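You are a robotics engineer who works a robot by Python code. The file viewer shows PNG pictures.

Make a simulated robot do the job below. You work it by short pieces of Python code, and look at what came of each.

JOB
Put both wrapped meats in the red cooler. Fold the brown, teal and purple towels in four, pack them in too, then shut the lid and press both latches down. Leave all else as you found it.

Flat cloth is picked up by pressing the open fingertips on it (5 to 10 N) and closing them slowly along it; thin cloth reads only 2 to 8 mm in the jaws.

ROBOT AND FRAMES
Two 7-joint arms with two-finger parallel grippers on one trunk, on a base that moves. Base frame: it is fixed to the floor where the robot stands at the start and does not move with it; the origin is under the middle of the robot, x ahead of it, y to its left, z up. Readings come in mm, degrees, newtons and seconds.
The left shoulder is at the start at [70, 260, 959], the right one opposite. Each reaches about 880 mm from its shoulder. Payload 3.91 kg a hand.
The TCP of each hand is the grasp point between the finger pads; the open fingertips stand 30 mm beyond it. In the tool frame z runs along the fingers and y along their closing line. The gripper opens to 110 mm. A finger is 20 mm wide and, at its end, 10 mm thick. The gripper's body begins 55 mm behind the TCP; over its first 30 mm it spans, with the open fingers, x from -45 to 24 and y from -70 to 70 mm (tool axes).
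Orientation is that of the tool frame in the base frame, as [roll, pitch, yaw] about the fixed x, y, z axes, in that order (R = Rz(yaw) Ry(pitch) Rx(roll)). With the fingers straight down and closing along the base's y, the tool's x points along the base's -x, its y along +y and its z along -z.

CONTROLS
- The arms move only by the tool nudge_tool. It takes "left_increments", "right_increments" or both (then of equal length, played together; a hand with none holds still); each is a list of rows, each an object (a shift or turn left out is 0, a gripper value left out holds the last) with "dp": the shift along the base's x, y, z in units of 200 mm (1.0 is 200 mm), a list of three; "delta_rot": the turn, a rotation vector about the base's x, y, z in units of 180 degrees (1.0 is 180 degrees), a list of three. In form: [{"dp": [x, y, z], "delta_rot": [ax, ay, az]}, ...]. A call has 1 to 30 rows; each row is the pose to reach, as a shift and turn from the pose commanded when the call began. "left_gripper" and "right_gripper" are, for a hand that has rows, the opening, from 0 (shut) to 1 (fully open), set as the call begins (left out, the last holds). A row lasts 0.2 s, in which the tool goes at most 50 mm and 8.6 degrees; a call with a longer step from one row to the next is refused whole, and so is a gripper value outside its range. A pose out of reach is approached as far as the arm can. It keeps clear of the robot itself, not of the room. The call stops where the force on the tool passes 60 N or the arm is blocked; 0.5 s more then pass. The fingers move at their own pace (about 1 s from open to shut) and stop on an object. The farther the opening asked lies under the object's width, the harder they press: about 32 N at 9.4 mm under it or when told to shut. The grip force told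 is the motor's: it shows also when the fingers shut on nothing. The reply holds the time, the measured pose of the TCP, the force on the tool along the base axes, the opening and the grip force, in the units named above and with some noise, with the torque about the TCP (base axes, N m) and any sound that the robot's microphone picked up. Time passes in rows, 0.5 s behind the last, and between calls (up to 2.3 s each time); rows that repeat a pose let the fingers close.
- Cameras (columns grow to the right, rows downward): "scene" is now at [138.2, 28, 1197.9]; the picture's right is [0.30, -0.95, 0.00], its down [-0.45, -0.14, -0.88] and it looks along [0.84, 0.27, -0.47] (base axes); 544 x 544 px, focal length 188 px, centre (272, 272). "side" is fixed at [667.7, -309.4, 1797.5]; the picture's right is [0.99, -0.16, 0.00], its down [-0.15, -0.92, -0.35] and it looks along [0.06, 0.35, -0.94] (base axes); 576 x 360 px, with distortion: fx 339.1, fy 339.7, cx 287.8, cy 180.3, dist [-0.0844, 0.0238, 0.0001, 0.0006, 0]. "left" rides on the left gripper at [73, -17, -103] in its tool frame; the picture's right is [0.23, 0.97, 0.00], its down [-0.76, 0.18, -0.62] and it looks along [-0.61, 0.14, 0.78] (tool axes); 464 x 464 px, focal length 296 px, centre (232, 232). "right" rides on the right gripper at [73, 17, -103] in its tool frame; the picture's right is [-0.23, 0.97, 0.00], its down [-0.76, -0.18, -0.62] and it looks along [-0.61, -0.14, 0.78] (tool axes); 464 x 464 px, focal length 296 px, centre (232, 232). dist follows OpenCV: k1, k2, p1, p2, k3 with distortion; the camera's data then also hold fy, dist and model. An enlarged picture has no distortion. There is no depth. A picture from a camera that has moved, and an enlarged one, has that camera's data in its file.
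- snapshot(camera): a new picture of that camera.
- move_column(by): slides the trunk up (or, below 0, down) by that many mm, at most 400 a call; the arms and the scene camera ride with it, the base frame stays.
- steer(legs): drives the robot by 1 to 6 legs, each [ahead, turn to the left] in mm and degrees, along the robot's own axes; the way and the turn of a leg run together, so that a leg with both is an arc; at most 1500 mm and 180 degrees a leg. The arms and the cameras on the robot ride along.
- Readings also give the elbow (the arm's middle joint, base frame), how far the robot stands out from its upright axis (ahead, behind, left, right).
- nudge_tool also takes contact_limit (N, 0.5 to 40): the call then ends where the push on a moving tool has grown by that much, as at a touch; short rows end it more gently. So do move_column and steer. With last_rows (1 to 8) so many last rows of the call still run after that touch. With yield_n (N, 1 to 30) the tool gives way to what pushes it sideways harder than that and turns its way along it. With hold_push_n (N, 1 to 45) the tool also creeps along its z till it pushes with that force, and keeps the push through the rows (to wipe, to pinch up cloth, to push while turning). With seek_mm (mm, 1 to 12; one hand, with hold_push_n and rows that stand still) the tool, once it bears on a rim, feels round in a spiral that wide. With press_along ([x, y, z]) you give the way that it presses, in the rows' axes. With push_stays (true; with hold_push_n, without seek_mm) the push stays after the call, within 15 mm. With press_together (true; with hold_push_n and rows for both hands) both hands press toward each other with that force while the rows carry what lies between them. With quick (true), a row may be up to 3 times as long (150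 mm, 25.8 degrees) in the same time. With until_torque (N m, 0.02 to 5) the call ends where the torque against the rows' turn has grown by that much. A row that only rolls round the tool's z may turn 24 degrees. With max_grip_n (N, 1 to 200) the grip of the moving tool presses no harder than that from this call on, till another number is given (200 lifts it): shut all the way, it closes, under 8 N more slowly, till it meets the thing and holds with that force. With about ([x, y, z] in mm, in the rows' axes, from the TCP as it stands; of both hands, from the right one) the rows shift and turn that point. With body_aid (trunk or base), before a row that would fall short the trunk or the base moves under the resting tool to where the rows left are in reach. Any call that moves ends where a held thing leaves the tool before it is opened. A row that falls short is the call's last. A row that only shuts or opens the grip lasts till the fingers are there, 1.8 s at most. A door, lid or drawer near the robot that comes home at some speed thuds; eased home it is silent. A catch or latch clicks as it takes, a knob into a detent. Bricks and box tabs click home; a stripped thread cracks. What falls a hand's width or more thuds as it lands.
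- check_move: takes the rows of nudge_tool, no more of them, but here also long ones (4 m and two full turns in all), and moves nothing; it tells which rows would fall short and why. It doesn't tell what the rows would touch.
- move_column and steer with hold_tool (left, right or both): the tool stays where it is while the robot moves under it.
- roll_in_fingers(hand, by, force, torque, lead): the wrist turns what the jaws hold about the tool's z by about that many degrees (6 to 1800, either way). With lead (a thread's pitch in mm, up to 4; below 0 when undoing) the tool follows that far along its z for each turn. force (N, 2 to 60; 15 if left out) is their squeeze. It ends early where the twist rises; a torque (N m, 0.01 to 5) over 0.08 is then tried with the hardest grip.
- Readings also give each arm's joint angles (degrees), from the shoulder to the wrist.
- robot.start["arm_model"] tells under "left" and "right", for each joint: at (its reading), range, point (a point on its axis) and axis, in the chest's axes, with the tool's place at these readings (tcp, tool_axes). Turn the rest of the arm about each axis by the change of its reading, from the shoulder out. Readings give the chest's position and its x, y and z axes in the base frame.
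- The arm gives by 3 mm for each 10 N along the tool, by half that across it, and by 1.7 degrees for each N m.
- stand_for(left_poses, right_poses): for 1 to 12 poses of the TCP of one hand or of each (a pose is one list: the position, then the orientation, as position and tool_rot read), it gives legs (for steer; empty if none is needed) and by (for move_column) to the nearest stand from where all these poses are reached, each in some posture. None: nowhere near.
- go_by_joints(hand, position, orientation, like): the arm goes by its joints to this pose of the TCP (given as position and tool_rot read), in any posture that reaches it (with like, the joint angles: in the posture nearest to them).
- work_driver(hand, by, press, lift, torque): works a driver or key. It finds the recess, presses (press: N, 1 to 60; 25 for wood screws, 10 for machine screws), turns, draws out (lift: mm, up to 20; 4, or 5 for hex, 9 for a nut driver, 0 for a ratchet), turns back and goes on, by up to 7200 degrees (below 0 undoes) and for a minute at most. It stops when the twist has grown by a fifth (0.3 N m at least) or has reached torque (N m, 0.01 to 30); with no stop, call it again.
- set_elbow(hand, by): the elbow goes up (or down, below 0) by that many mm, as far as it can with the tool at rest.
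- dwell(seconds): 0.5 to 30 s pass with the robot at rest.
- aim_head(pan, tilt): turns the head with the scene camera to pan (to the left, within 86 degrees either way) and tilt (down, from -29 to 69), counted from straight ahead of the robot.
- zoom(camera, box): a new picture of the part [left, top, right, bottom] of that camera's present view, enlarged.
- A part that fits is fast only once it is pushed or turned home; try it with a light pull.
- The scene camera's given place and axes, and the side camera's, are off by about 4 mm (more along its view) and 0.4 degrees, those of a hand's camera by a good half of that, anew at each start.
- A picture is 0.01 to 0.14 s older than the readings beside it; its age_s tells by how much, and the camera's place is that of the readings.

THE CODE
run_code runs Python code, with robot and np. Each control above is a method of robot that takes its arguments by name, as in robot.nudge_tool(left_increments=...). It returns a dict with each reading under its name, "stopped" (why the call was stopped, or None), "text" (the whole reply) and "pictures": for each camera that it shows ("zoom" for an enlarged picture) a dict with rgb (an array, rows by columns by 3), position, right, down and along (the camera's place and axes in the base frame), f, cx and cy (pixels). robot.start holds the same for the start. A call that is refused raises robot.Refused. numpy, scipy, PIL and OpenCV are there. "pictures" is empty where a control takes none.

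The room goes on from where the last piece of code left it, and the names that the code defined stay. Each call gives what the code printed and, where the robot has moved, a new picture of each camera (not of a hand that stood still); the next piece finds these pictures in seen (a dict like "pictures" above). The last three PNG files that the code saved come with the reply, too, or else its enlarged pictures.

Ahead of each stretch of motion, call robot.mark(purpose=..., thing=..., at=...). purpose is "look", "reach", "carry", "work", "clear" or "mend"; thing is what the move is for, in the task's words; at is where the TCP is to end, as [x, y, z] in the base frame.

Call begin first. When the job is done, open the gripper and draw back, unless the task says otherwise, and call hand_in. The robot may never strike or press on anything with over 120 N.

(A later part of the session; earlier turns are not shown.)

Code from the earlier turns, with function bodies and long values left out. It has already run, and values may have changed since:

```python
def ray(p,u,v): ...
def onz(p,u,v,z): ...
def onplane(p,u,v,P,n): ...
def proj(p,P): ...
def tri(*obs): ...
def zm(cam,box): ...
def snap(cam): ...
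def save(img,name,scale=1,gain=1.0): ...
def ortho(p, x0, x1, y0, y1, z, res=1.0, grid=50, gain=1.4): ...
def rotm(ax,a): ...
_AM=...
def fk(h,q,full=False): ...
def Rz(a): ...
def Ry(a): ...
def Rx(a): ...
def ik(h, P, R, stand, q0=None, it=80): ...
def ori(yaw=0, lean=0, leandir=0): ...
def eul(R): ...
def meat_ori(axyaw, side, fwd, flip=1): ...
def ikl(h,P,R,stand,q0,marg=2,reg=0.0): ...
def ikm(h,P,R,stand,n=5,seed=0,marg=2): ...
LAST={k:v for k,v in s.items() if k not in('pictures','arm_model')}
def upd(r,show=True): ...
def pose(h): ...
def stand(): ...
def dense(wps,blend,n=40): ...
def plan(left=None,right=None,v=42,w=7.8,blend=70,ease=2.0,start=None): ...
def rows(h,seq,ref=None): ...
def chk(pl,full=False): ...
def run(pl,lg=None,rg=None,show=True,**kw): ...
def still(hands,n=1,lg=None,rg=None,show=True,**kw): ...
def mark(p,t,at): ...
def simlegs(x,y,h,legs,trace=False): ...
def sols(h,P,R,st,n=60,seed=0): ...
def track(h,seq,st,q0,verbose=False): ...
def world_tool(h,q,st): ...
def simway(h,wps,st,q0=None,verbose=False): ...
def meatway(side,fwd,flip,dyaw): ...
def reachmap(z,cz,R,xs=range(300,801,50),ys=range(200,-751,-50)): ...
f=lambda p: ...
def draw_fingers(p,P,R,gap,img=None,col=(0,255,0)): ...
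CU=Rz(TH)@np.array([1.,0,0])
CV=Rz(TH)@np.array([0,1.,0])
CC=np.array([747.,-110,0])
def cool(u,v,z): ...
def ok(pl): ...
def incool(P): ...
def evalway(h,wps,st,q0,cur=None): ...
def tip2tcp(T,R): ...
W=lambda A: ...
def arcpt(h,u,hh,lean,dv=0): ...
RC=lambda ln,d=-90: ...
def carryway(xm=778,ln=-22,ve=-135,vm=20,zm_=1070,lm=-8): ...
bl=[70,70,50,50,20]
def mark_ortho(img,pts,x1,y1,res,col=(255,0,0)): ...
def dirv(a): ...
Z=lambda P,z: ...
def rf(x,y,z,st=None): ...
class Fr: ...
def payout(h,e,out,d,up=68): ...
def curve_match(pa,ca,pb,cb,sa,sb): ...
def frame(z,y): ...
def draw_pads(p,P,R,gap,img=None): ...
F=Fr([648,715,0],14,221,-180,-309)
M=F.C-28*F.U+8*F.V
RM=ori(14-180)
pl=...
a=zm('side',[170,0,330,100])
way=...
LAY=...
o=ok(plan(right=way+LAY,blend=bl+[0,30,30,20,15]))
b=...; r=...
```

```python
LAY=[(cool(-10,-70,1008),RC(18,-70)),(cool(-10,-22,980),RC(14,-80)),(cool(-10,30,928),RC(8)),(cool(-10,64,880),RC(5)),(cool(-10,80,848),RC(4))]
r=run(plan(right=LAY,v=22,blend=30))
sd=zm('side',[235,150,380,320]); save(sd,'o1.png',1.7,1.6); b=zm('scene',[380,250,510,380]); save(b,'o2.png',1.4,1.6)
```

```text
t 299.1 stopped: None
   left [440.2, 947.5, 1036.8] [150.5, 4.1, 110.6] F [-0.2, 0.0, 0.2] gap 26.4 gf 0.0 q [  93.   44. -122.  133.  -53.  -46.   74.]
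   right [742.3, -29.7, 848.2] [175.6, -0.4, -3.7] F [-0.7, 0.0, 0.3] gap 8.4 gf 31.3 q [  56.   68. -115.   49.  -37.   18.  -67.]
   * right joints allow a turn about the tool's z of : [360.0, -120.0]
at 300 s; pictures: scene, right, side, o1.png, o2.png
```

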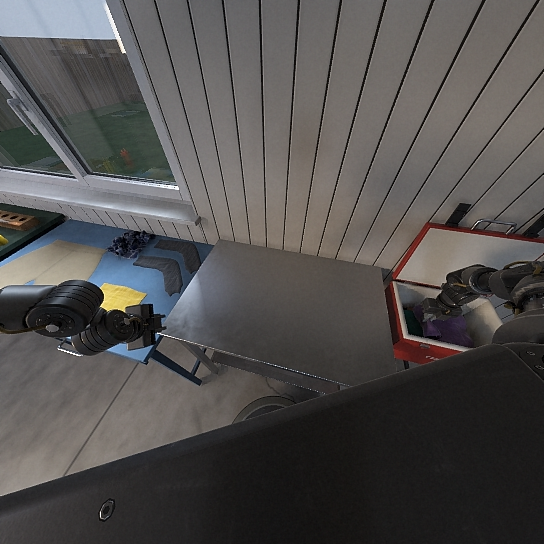

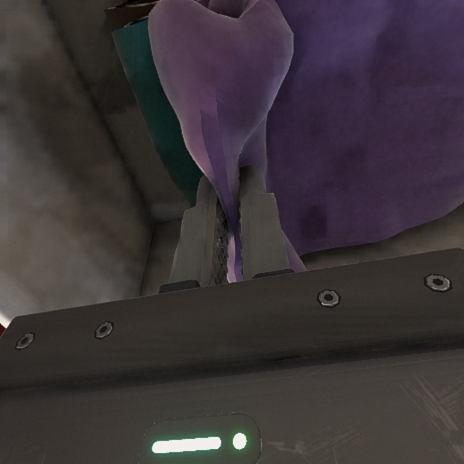

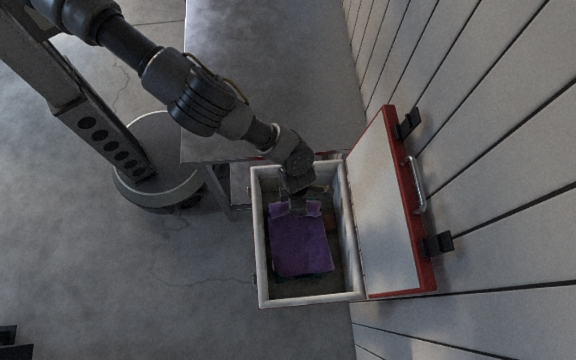

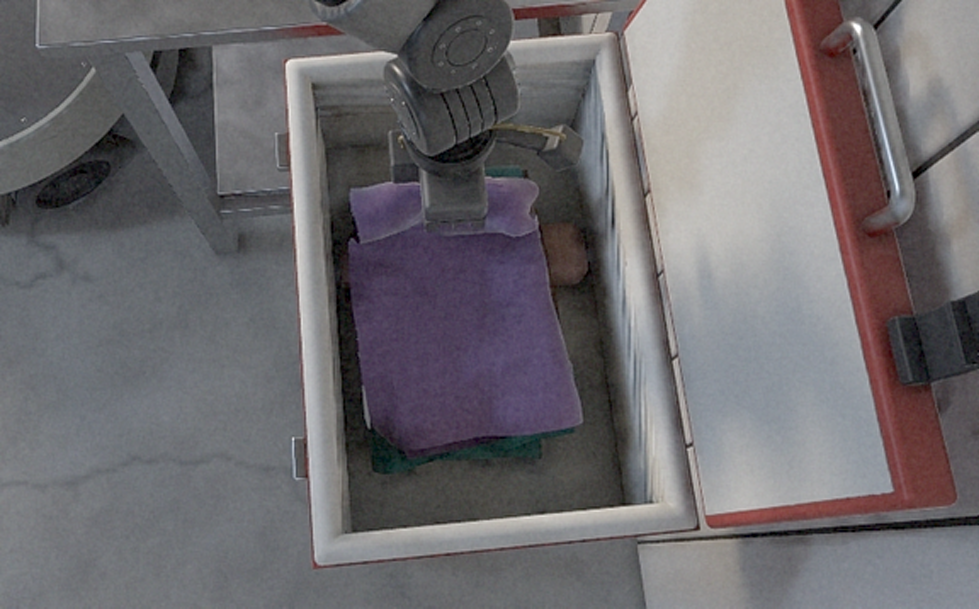

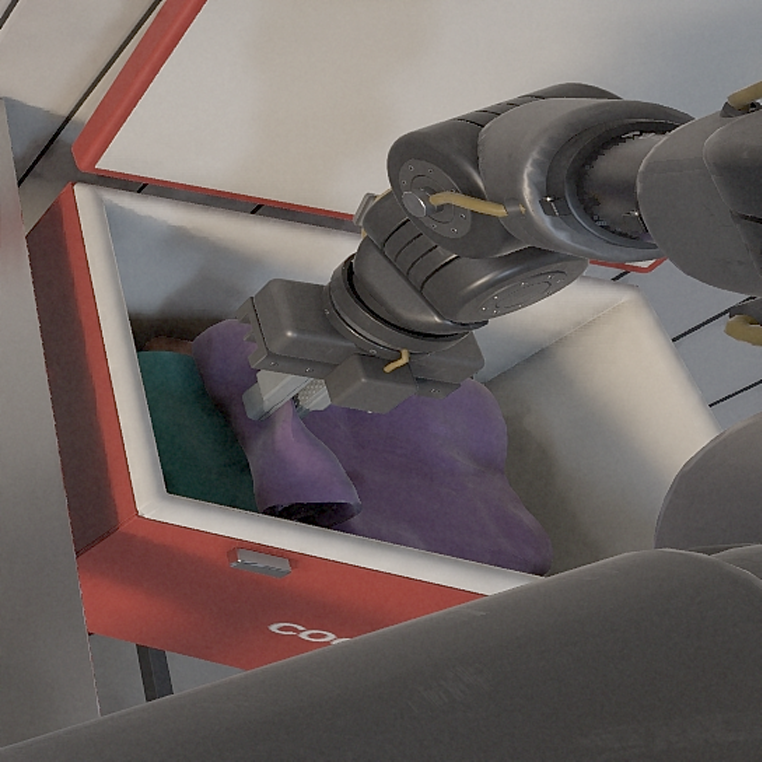

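```python
r=run(plan(right=[(cool(-9,90,820),RC(8))],v=12),show=False); print(r['right_wrist_force'],r['stopped'])
mark('clear','purple towel',cool(-10,98,940))
r=still(['right'],1,rg=56,show=False,max_grip_n=200)
pl=plan(right=[(cool(-9,98,865),RC(4)),(cool(-9,100,945),RC(0))],v=36,blend=20); print(ok(pl)); r=run(pl)
sd=zm('side',[235,150,380,320]); save(sd,'o1.png',1.7,1.6); b=zm('scene',[380,250,510,380]); save(b,'o2.png',1.4,1.6)
```

```text
[-0.6, 0.7, 0.7] None
(True, 'every row is in reach')
t 305.8 stopped: None
   left [440.2, 947.4, 1036.7] [150.5, 4.1, 110.6] F [-0.1, 0.0, 0.0] gap 26.4 gf 0.1 q [  93.   44. -122.  133.  -53.  -46.   74.]
   right [743.7, -9.3, 944.9] [-180.0, -0.2, -3.5] F [-0.3, 0.1, 0.4] gap 55.6 gf 0.0 q [  75.   80. -114.   65.  -53.   13.  -72.]
   * right joints allow a turn about the tool's z of : [250.0, -100.0]
at 306 s; pictures: scene, right, side, o1.png, o2.png
```

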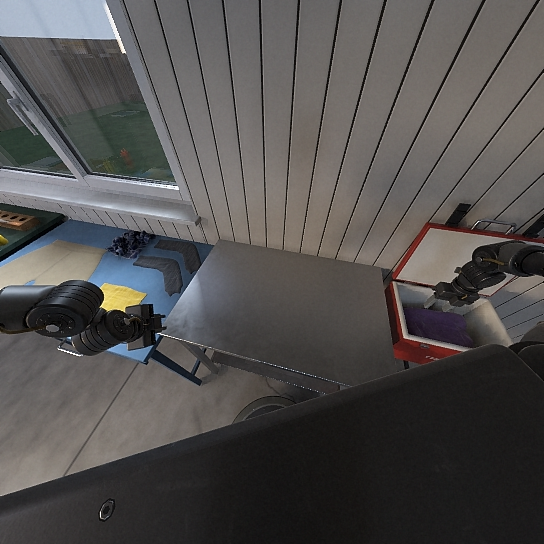

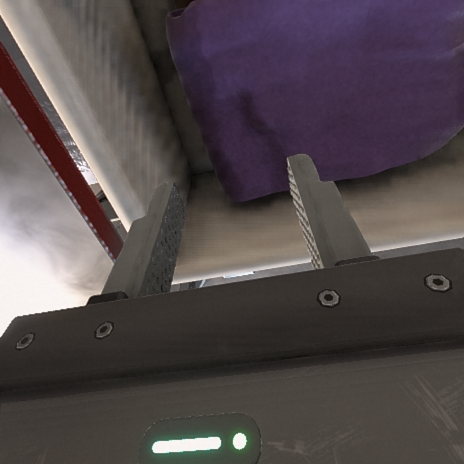

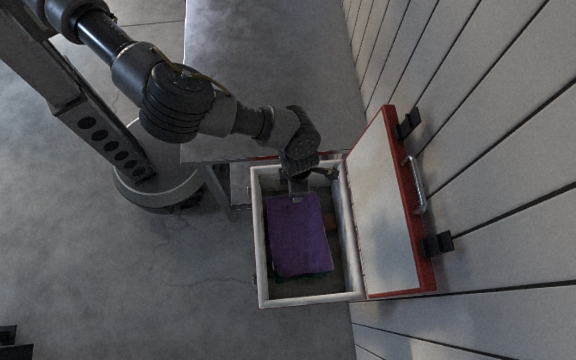

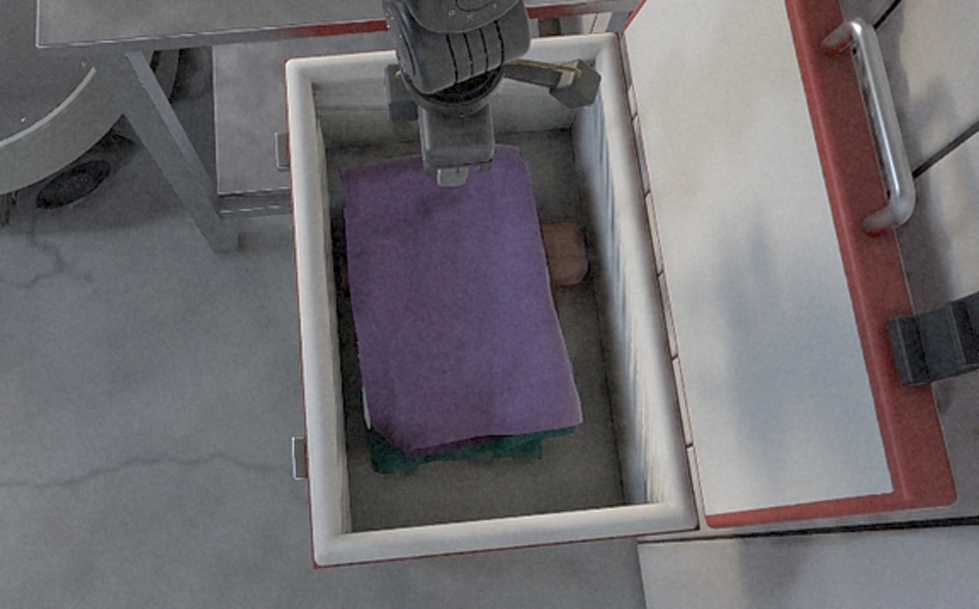

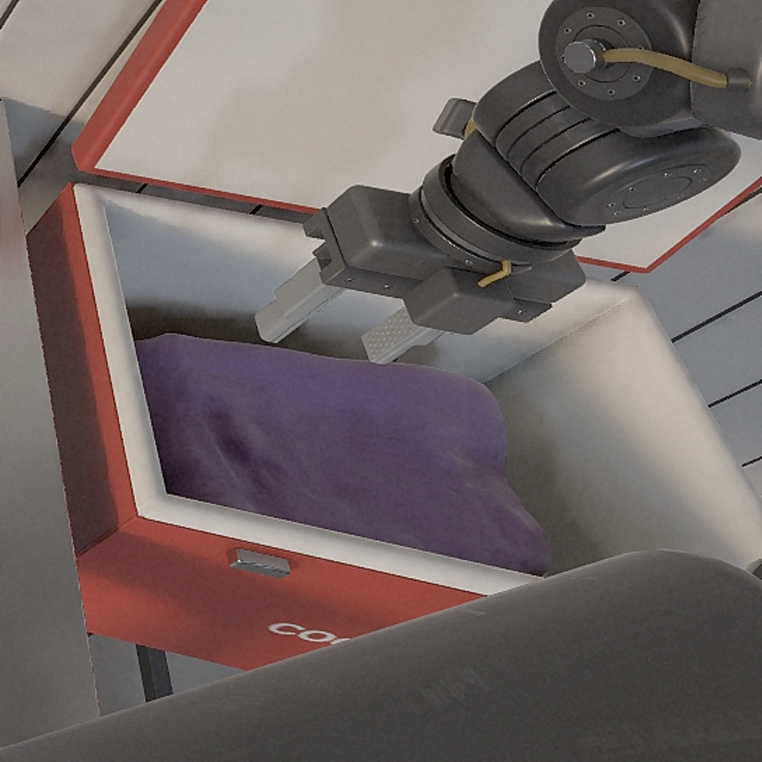

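```python
k1=zm('side',[255,235,345,295]); save(k1,'o1.png',1.7,1.9)
k2=zm('side',[375,95,470,270]); save(k2,'o2.png',2.0,1.5); k3=zm('scene',[420,185,544,275]); save(k3,'o3.png',1.8,1.5)
```

```text
at 306 s; pictures: o1.png, o2.png, o3.png
```

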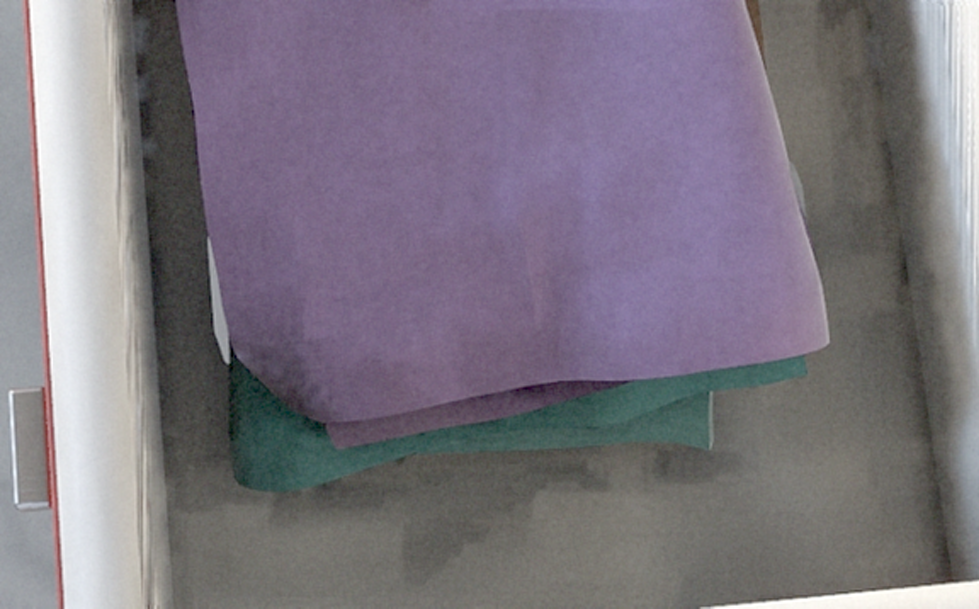

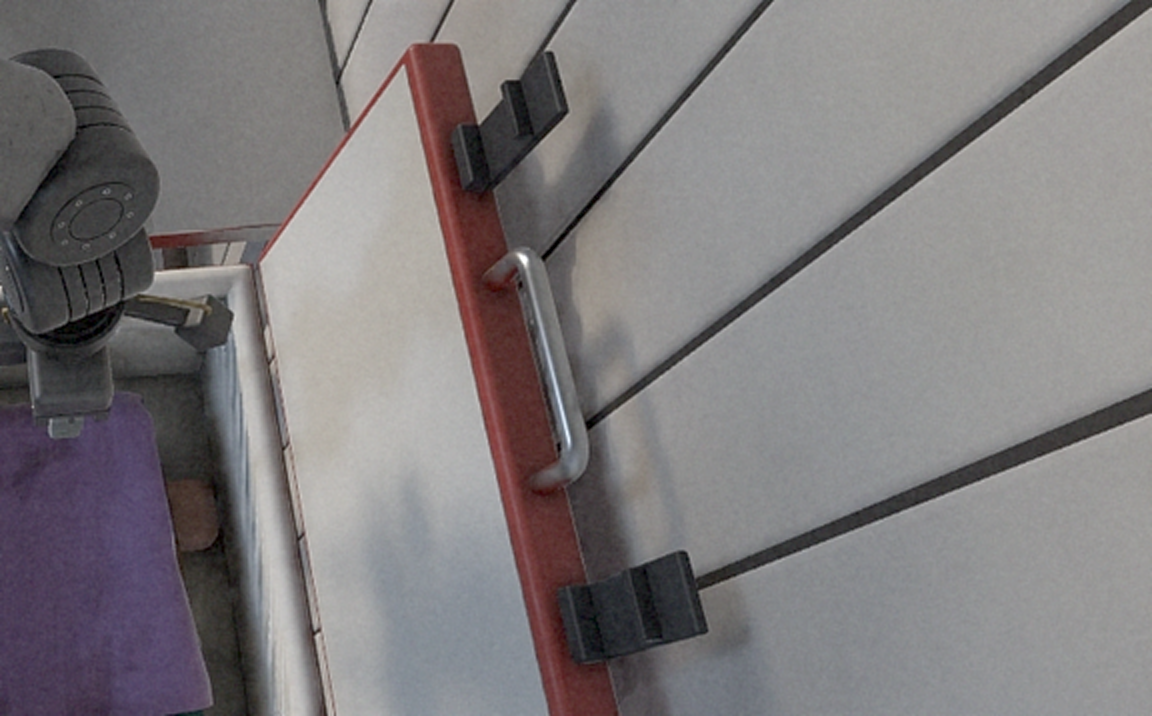

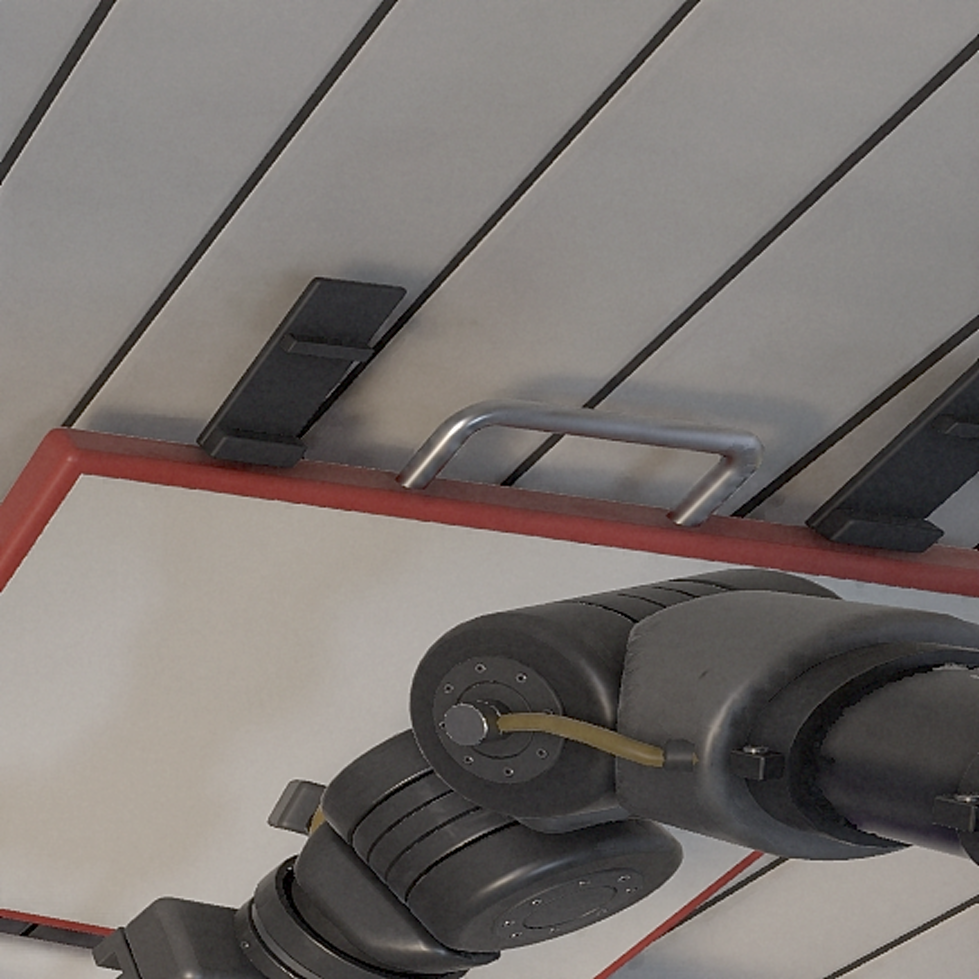

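```python
s=snap('scene'); d=snap('side'); rr=snap('right')
save(s,'s.png',2); save(d,'d.png',2); save(rr,'r.png',2)
print(pose('right'),pose('left'),stand())
```

```text
(array([743.7,  -9.3, 944.9]), array([[ 1. , -0.1,  0. ],
       [-0.1, -1. , -0. ],
       [ 0. , -0. , -1. ]])) (array([ 440.2,  947.4, 1036.7]), array([[-0.4,  0.8,  0.5],
       [ 0.9,  0.3,  0.1],
       [-0.1,  0.5, -0.9]])) (139.5, 522.7, 24.8, 1375.1)
at 306 s; pictures: s.png, d.png, r.png
```

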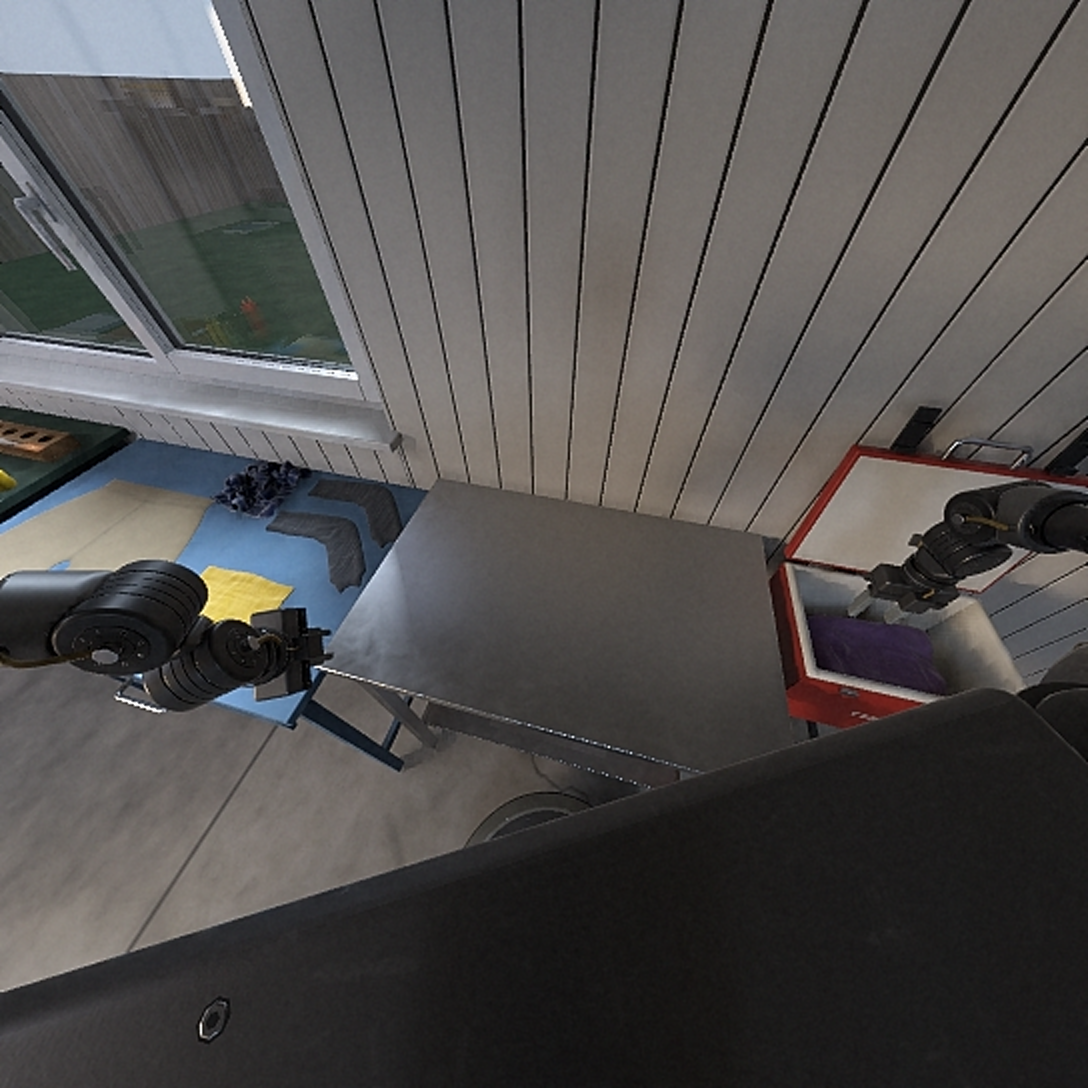

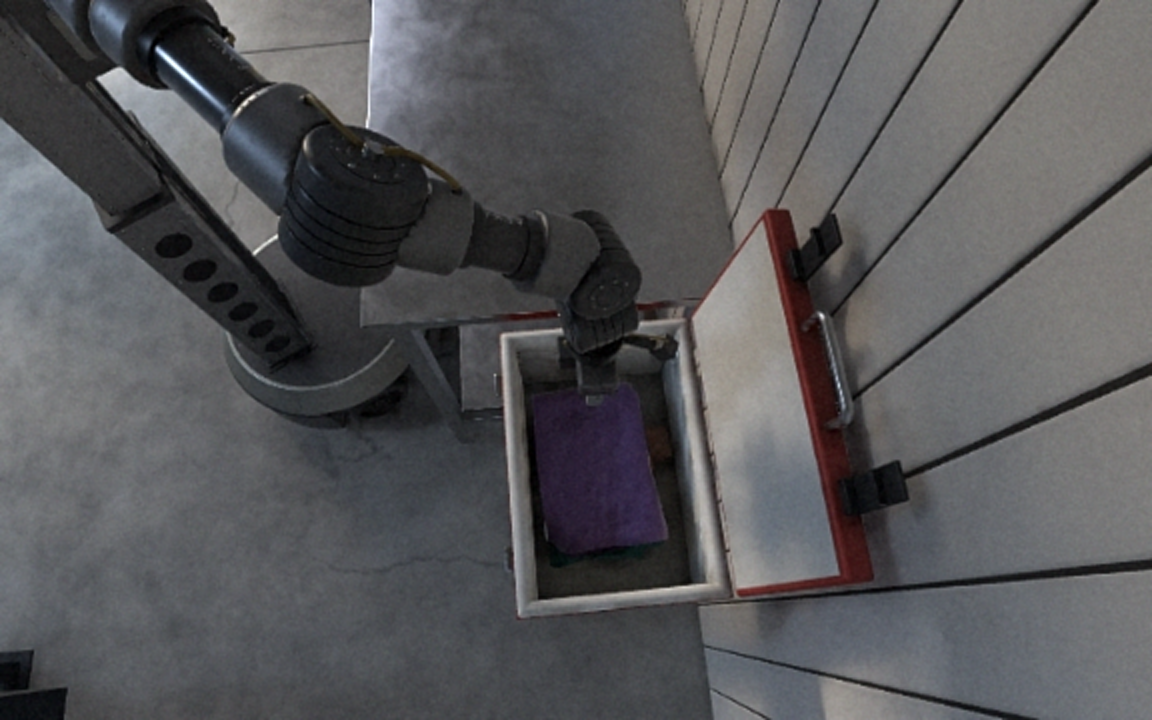

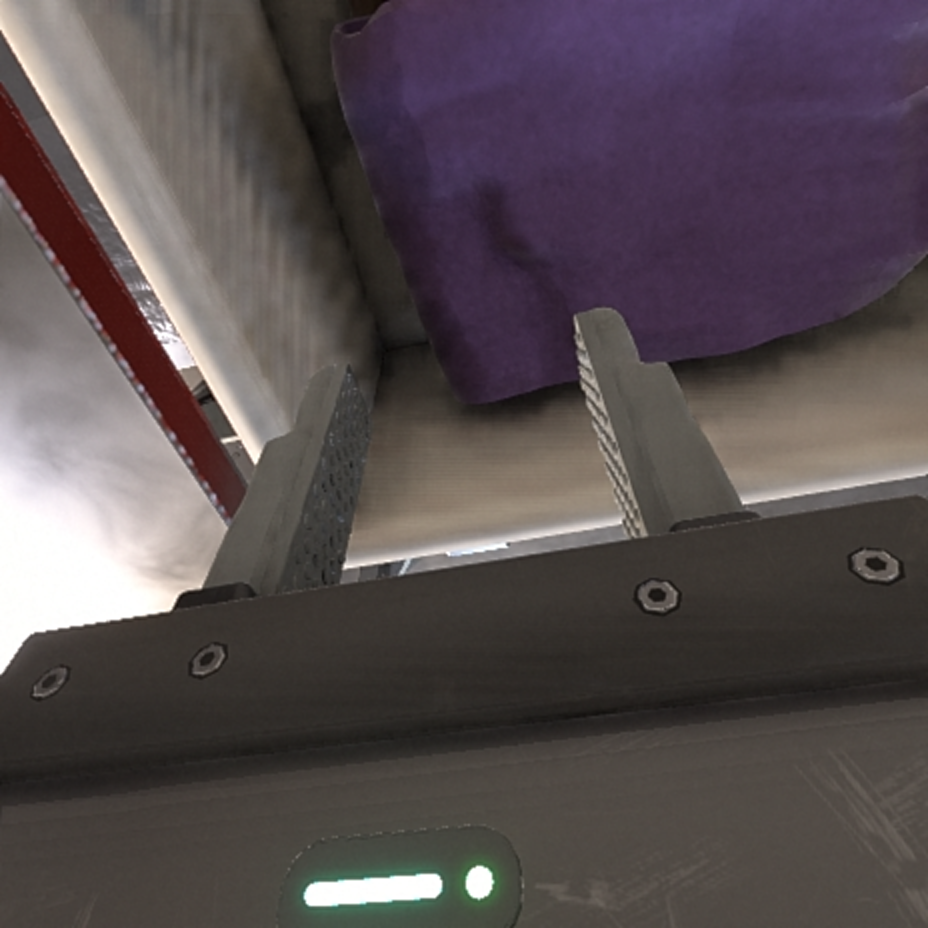

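```python
m1=zm('side',[370,90,470,190]); m2=zm('side',[380,200,490,310]); m3=zm('scene',[440,190,544,294])
print(m1['rgb'].shape,m3['rgb'].shape)
save(m1,'m1.png',2.5,1.4); save(m2,'m2.png',2.5,1.4); save(m3,'m3.png',1.8,1.4)
for name,a,b in [('hl',(528,258),(478,412)),('hr',(577,468),(750,447)),('fl',(497,280),(410,483)),('fr',(542,482),(685,520)),('lt1',(552,52),(317,278)),('lt2',(568,112),(406,288)),('lb1',(462,126),(200,443)),('lb2',(478,190),(303,445)),('rb1',(562,588),(810,523)),('rb2',(585,662),(942,533)),('corner',(412,46),(55,430))]:
    X,res=tri((k2,a[0]/2,a[1]/2),(k3,b[0]/1.8,b[1]/1.8)); print(name,X.round(),incool(X).round(),res)
```

```text
(358, 576, 3) (544, 544, 3)
hl [ 961.  -69. 1184.] [ 211.   55. 1184.] [3.5, 3.5]
hr [ 955. -176. 1183.] [ 212.  -53. 1183.] [4.9, 4.9]
fl [ 957.  -65. 1148.] [ 207.   58. 1148.] [2.4, 2.4]
fr [ 949. -174. 1149.] [ 205.  -52. 1149.] [2.6, 2.6]
lt1 [ 983.   20. 1228.] [ 227.  144. 1228.] [3.1, 3.1]
lt2 [ 980.  -14. 1229.] [ 227.  110. 1229.] [2.9, 2.9]
lb1 [ 963.   26. 1153.] [ 207.  149. 1153.] [3.8, 3.8]
lb2 [ 960.  -15. 1158.] [ 206.  108. 1158.] [5.1, 5.1]
rb1 [ 947. -224. 1151.] [ 206. -102. 1151.] [7.5, 7.5]
rb2 [ 940. -262. 1160.] [ 203. -140. 1160.] [4.1, 4.1]
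corner [ 957.   87. 1149.] [ 197.  210. 1149.] [10.5, 10.5]
at 306 s; pictures: m1.png, m2.png, m3.png
```

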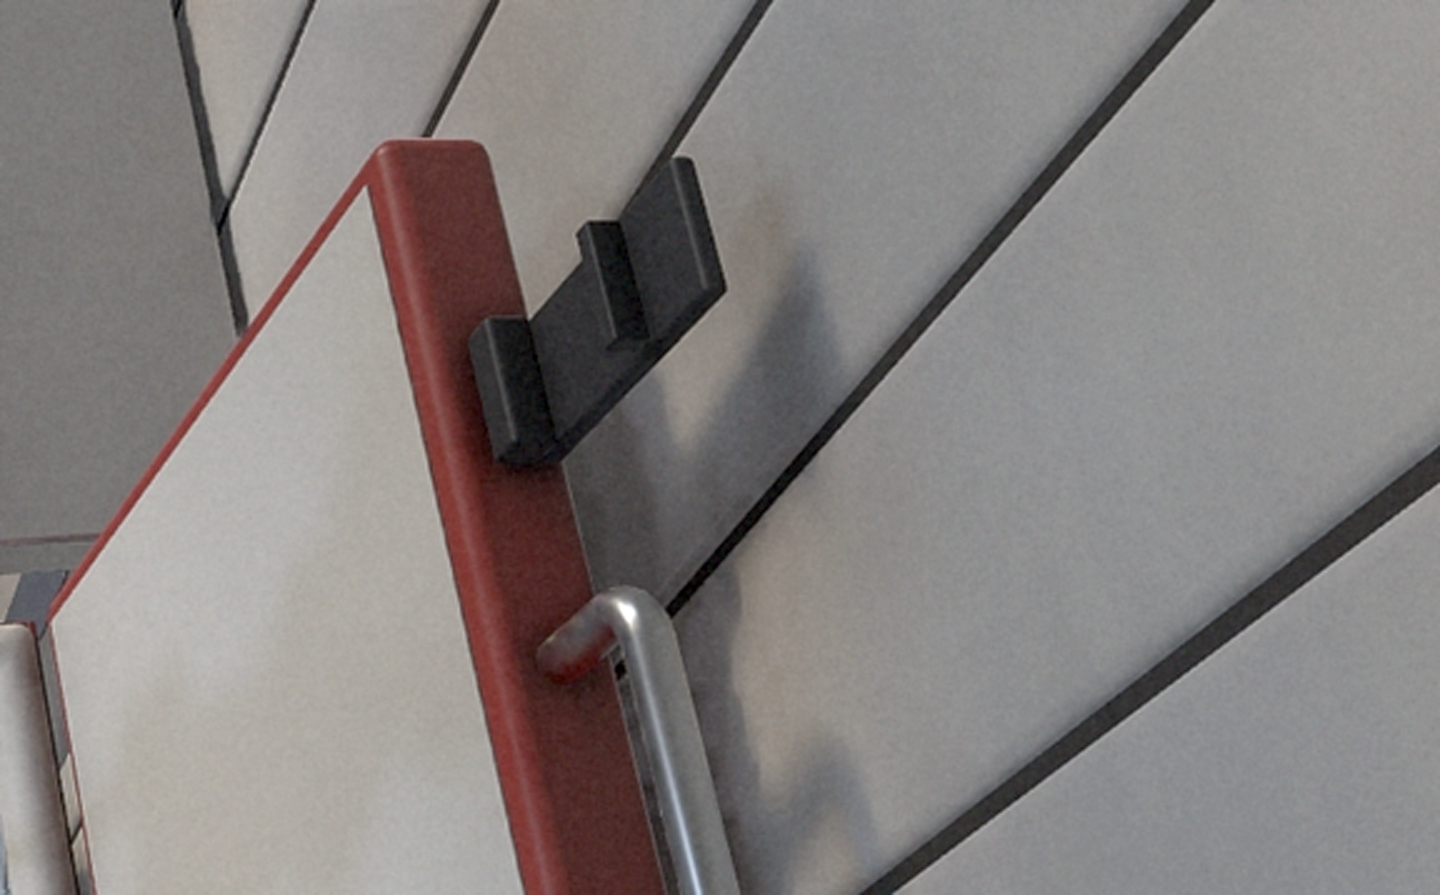

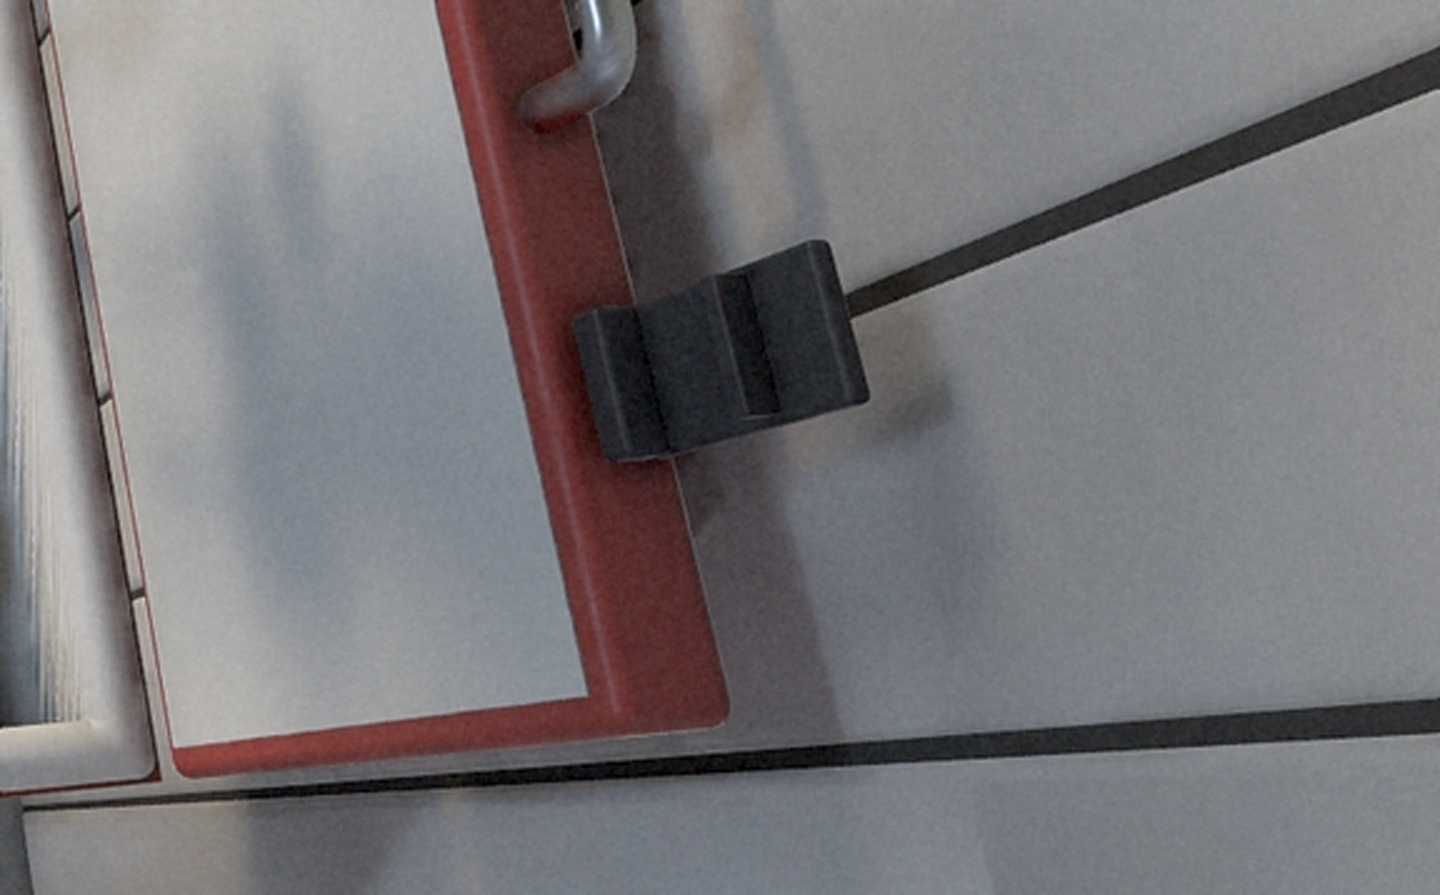

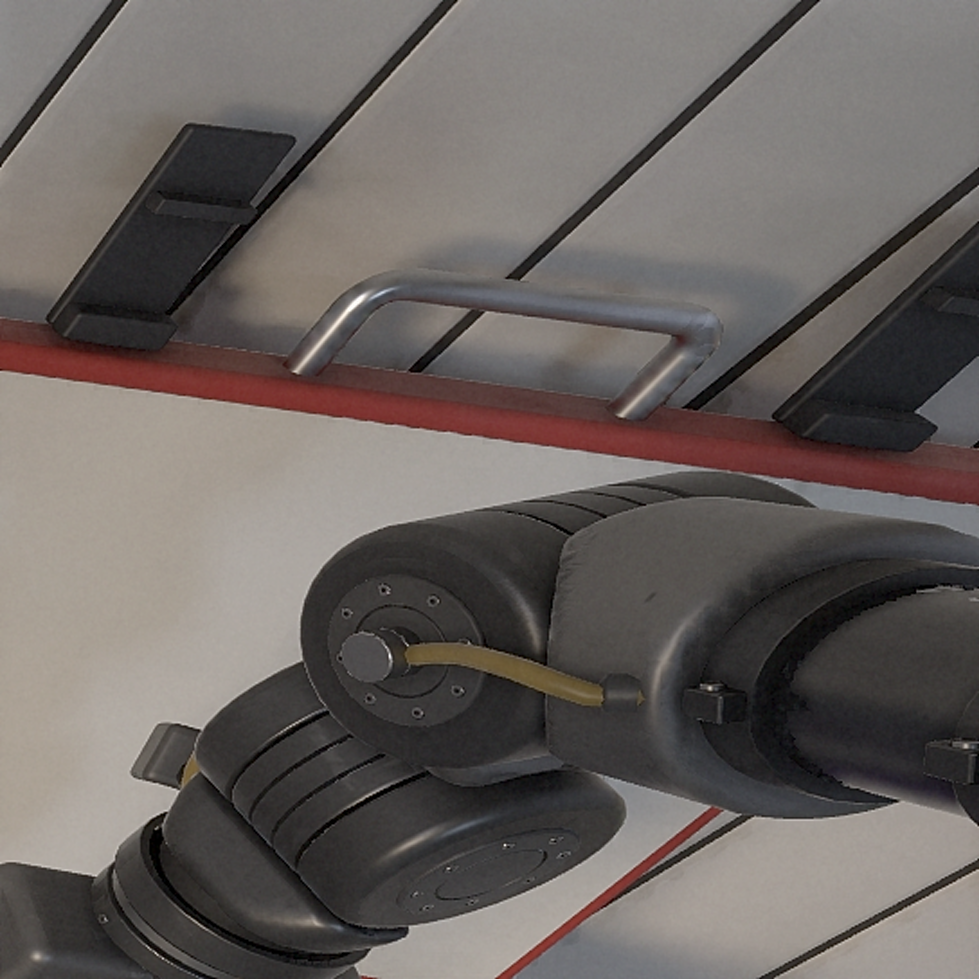

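```python
print(_AM['right']['rg'].round())
print([k for k in LAST.keys()])
print(CC,CU,CV)
# single-camera fit of cooler and lid in the side view
m4=zm('side',[235,95,465,325]); save(m4,'m4.png',2.5,1.3); print(m4['rgb'].shape)
```

```text
[[ -66.  170.]
 [ -23.  147.]
 [-147.  147.]
 [   2.  144.]
 [ -84.   84.]
 [-115.  115.]
 [-172.  172.]]
['stopped', 'text', 'time_s', 'left_position', 'left_tool_rot', 'left_wrist_force', 'left_torque', 'left_finger_gap', 'left_gripper_force', 'left_joint angles', 'left_elbow', 'right_position', 'right_tool_rot', 'right_wrist_force', 'right_torque', 'right_finger_gap', 'right_gripper_force', 'right_joint angles', 'right_elbow', 'trunk travel left (down, up)', 'robot x, y, heading', 'stands out', 'chest position', 'chest axes', 'head pan, tilt', "right joints allow a turn about the tool's z of", 'left_mean force', 'right_mean force', 'stopped in row 2 (right hand)', 'stopped in row 6 (right hand)', "left joints allow a turn about the tool's z of", 'stopped in row 4 (right hand)']
[ 747. -110.    0.] [ 1.  -0.1  0. ] [0.1 1.  0. ]
(358, 576, 3)
at 306 s; pictures: m4.png
```

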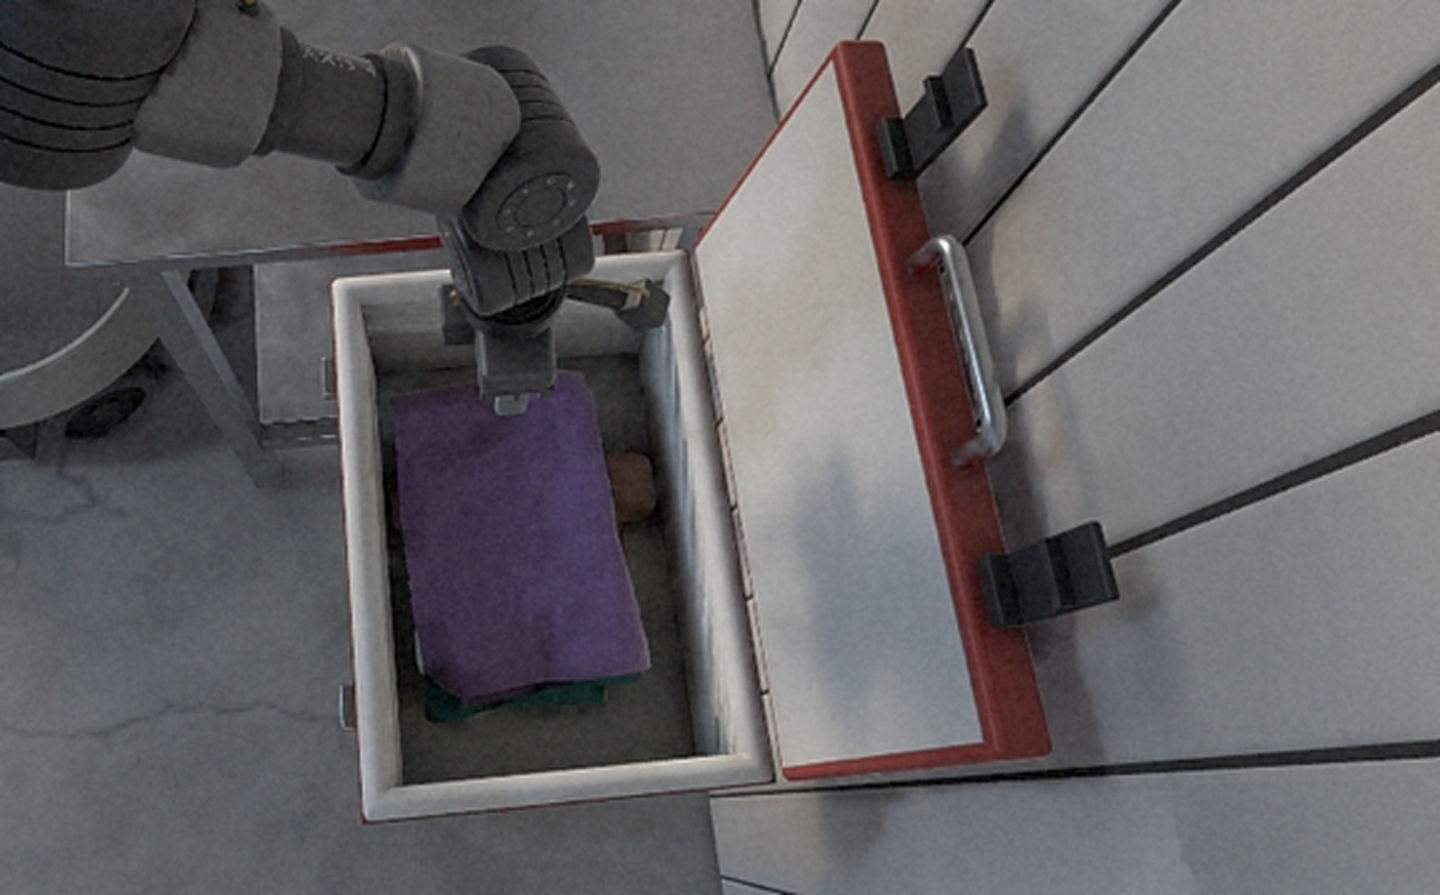

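```python
s=robot.start
from scipy.optimize import least_squares
def lidpt(a,t,v,ang,H):
    # a: along the lid from hinge to front, t: through the lid thickness (up when shut)
    c,sn=np.cos(np.radians(ang)),np.sin(np.radians(ang))
    return cool(H[0]-a*c+t*sn, v, H[1]+a*sn+t*c)
obs_rim={(-1,1):(331,279),(1,1):(689,250),(1,-1):(776,783),(-1,-1):(362,823)}
for k_,p_ in obs_rim.items(): print(k_,incool(onz(m4,p_[0]/2.5,p_[1]/2.5,857)).round(1))
def res(x):
    du,dv,yaw,hu,hv,ang,T,hb,zr=x
    out=[]
    def W(P):
        c=incool(P); r=Rz(yaw)@np.array([c[0],c[1],0]); return cool(r[0]+du,r[1]+dv,c[2])
    for (a,b),p_ in obs_rim.items(): out+=list(proj(m4,W(cool(a*hu,b*hv,zr-2)))*2.5-p_)
    H=(hu+1,zr+1)
    for (a,t,v),p_ in [((2*hu,0,hv),(836,41)),((2*hu,T,hv),(883,41)),((2*hu,T,-hv),(1053,756)),((2*hu,0,-hv),(995,762)),((2,0,-hv),(784,780)),((2*hu,T/2,55),(918,266)),((2*hu,T/2,-55),(962,458)),((2*hu+hb,T/2,52),(944,245)),((2*hu+hb,T/2,-52),(992,441))]:
        out+=list(proj(m4,W(lidpt(a,t,v,ang,H)))*2.5-p_)
    out.append((zr-860)*2)
    return np.array(out)
f_=least_squares(res,[0,0,0,143,202,100,32,38,860]); print(f_.x.round(1),np.round(f_.fun))
du,dv,yaw,hu,hv,ang,T,hb,zr=f_.x
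print('bar',incool(lidpt(2*hu+hb,T/2,0,ang,(hu+1+du,zr+1))).round(1))
HG=np.array([145.,861.]); BAR=np.array([211.,1183.])
rad=np.linalg.norm(BAR-HG); th0=np.degrees(np.arctan2(BAR[1]-HG[1],-(BAR[0]-HG[0]))); print(rad,th0)
ZU=np.array([0,0,1.])
def Rh(phi,beta,side):
    p=np.radians(phi);b=np.radians(beta)
    inpl=np.cos(p)*CU-np.sin(p)*ZU; nrm=np.sin(p)*CU+np.cos(p)*ZU
    return frame(np.cos(b)*inpl-np.sin(b)*CV, side*nrm)
def barpos(th,v=0): return cool(HG[0]-rad*np.cos(np.radians(th)),v,HG[1]+rad*np.sin(np.radians(th)))
q0=np.array(LAST['right_joint angles']); st=stand()
for side in (1,-1):
  for beta in (15,30,40):
    for phi0,phi1 in ((45,0),(30,0),(45,25),(30,30),(15,15)):
        R0=Rh(phi0,beta,side); G=barpos(th0,10)-12*R0[:,2]
        wps=[(G-70*R0[:,2],R0),(G,R0)]
        for th in (80,60,40,20,3):
            R=Rh(min(phi0,max(th-3,phi1)),beta,side); wps.append((barpos(th,10)-12*R[:,2],R))
        e,q=evalway('right',wps,st,q0); print(side,'cam',(R0[:,0]@CV).round(1),beta,phi0,phi1,e,q.round())
```

```text
(-1, 1) [-143.3  204.8  857. ]
(1, 1) [144.6 203.1 857. ]
(1, -1) [ 142.9 -202.6  857. ]
(-1, -1) [-144.  -201.5  857. ]
[  0.6   1.   -0.2 144.6 203.1  98.1  30.3  34.6 860.2] [-0. -1.  2. -1.  3. -0. -1.  0.  1. -0.  2.  0.  2. -1.  3. -2. -2.  2. -4.  3. -4.  3.  1.  2. -1. -5.  0.]
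bar [ 206.8    0.  1179.7]
328.69438693108225 101.58341860468708
1 cam 1.0 15 45 0 [0, 0, 0, 0, 0, 49, 73] [ -30.   39.  -39.   39.   83.   -4. -171.]
1 cam 1.0 15 30 0 [0, 0, 0, 0, 0, 49, 73] [ -30.   39.  -39.   39.   83.   -4. -171.]
1 cam 1.0 15 45 25 [0, 0, 0, 0, 0, 19, 14] [ -18.   68.  -93.   74.   83.  -42. -171.]
1 cam 1.0 15 30 30 [0, 0, 0, 0, 0, 10, 5] [  -8.   72. -108.   79.   82.  -45. -169.]
1 cam 1.0 15 15 15 [0, 0, 0, 0, 24, 55, 65] [ -30.   59.  -69.   61.   83.  -30. -171.]
1 cam 0.9 30 45 0 [0, 0, 0, 0, 0, 43, 48] [ -24.   38.  -46.   37.   83.  -22. -171.]
1 cam 0.9 30 30 0 [0, 0, 0, 0, 0, 43, 48] [ -24.   38.  -46.   37.   83.  -22. -171.]
1 cam 0.9 30 45 25 [0, 0, 0, 0, 0, 29, 24] [  21.   64. -146.   80.   83.  -76. -160.]
1 cam 0.9 30 30 30 [0, 0, 0, 0, 0, 24, 43] [  12.   69. -129.   84.   83.  -68. -171.]
1 cam 0.9 30 15 15 [0, 0, 0, 0, 32, 46, 40] [ -14.   63.  -90.   69.   83.  -56. -171.]
1 cam 0.8 40 45 0 [0, 0, 0, 0, 0, 52, 55] [  13.   49. -146.   54.   83. -106. -143.]
1 cam 0.8 40 30 0 [0, 0, 0, 0, 0, 44, 55] [  13.   49. -146.   54.   83. -106. -143.]
1 cam 0.8 40 45 25 [0, 0, 0, 0, 0, 45, 18] [  24.   62. -146.   82.   83.  -88. -163.]
1 cam 0.8 40 30 30 [0, 0, 0, 0, 0, 26, 21] [  25.   66. -142.   87.   75.  -83. -163.]
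1 cam 0.8 40 15 15 [0, 0, 0, 0, 30, 52, 39] [   1.   63. -109.   72.   83.  -77. -171.]
-1 cam -1.0 15 45 0 [0, 0, 0, 0, 0, 28, 84] [ 155.  146. -133.   24.  -29.   68.  -74.]
-1 cam -1.0 15 30 0 [0, 0, 0, 0, 0, 28, 84] [ 155.  146. -133.   24.  -29.   68.  -74.]
-1 cam -1.0 15 45 25 [0, 0, 0, 0, 0, 9, 52] [ 121.  146. -146.   88.    1.   -2.  -32.]
-1 cam -1.0 15 30 30 [0, 0, 0, 0, 0, 0, 40] [ 120.  146. -146.   90.   -0.   -7.  -32.]
-1 cam -1.0 15 15 15 [0, 0, 0, 0, 0, 33, 75] [ 123.  146. -146.   82.    3.    9.  -31.]
-1 cam -0.9 30 45 0 [0, 0, 0, 0, 0, 47, 130] [ 124.  146. -146.   87.    9.   -5.  -23.]
-1 cam -0.9 30 30 0 [0, 0, 0, 0, 0, 44, 56] [   6.   46. -146.   41.   83. -101.   40.]
-1 cam -0.9 30 45 25 [0, 0, 0, 0, 0, 30, 74] [ 122.  146. -146.   96.    3.  -24.  -30.]
-1 cam -0.9 30 30 30 [0, 0, 0, 0, 0, 2, 0] [-41.  64. -46.  87.  70. -47. -13.]
-1 cam -0.9 30 15 15 [0, 0, 0, 0, 16, 50, 45] [  16.   58. -146.   67.   83.  -85.   30.]
-1 cam -0.8 40 45 0 [0, 0, 0, 0, 0, 41, 45] [  13.   49. -146.   54.   83. -106.   37.]
-1 cam -0.8 40 30 0 [0, 0, 0, 0, 0, 41, 45] [  13.   49. -146.   54.   83. -106.   37.]
-1 cam -0.8 40 45 25 [0, 0, 0, 0, 0, 10, 0] [-42.  49. -24.  85.  71. -43. -33.]
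-1 cam -0.8 40 30 30 [0, 0, 0, 0, 0, 13, 8] [  23.   67. -139.   87.   77.  -83.   15.]
-1 cam -0.8 40 15 15 [0, 0, 0, 0, 24, 46, 35] [  21.   57. -146.   72.   83.  -94.   26.]
at 306 s; pictures: none, as the robot has not moved
```

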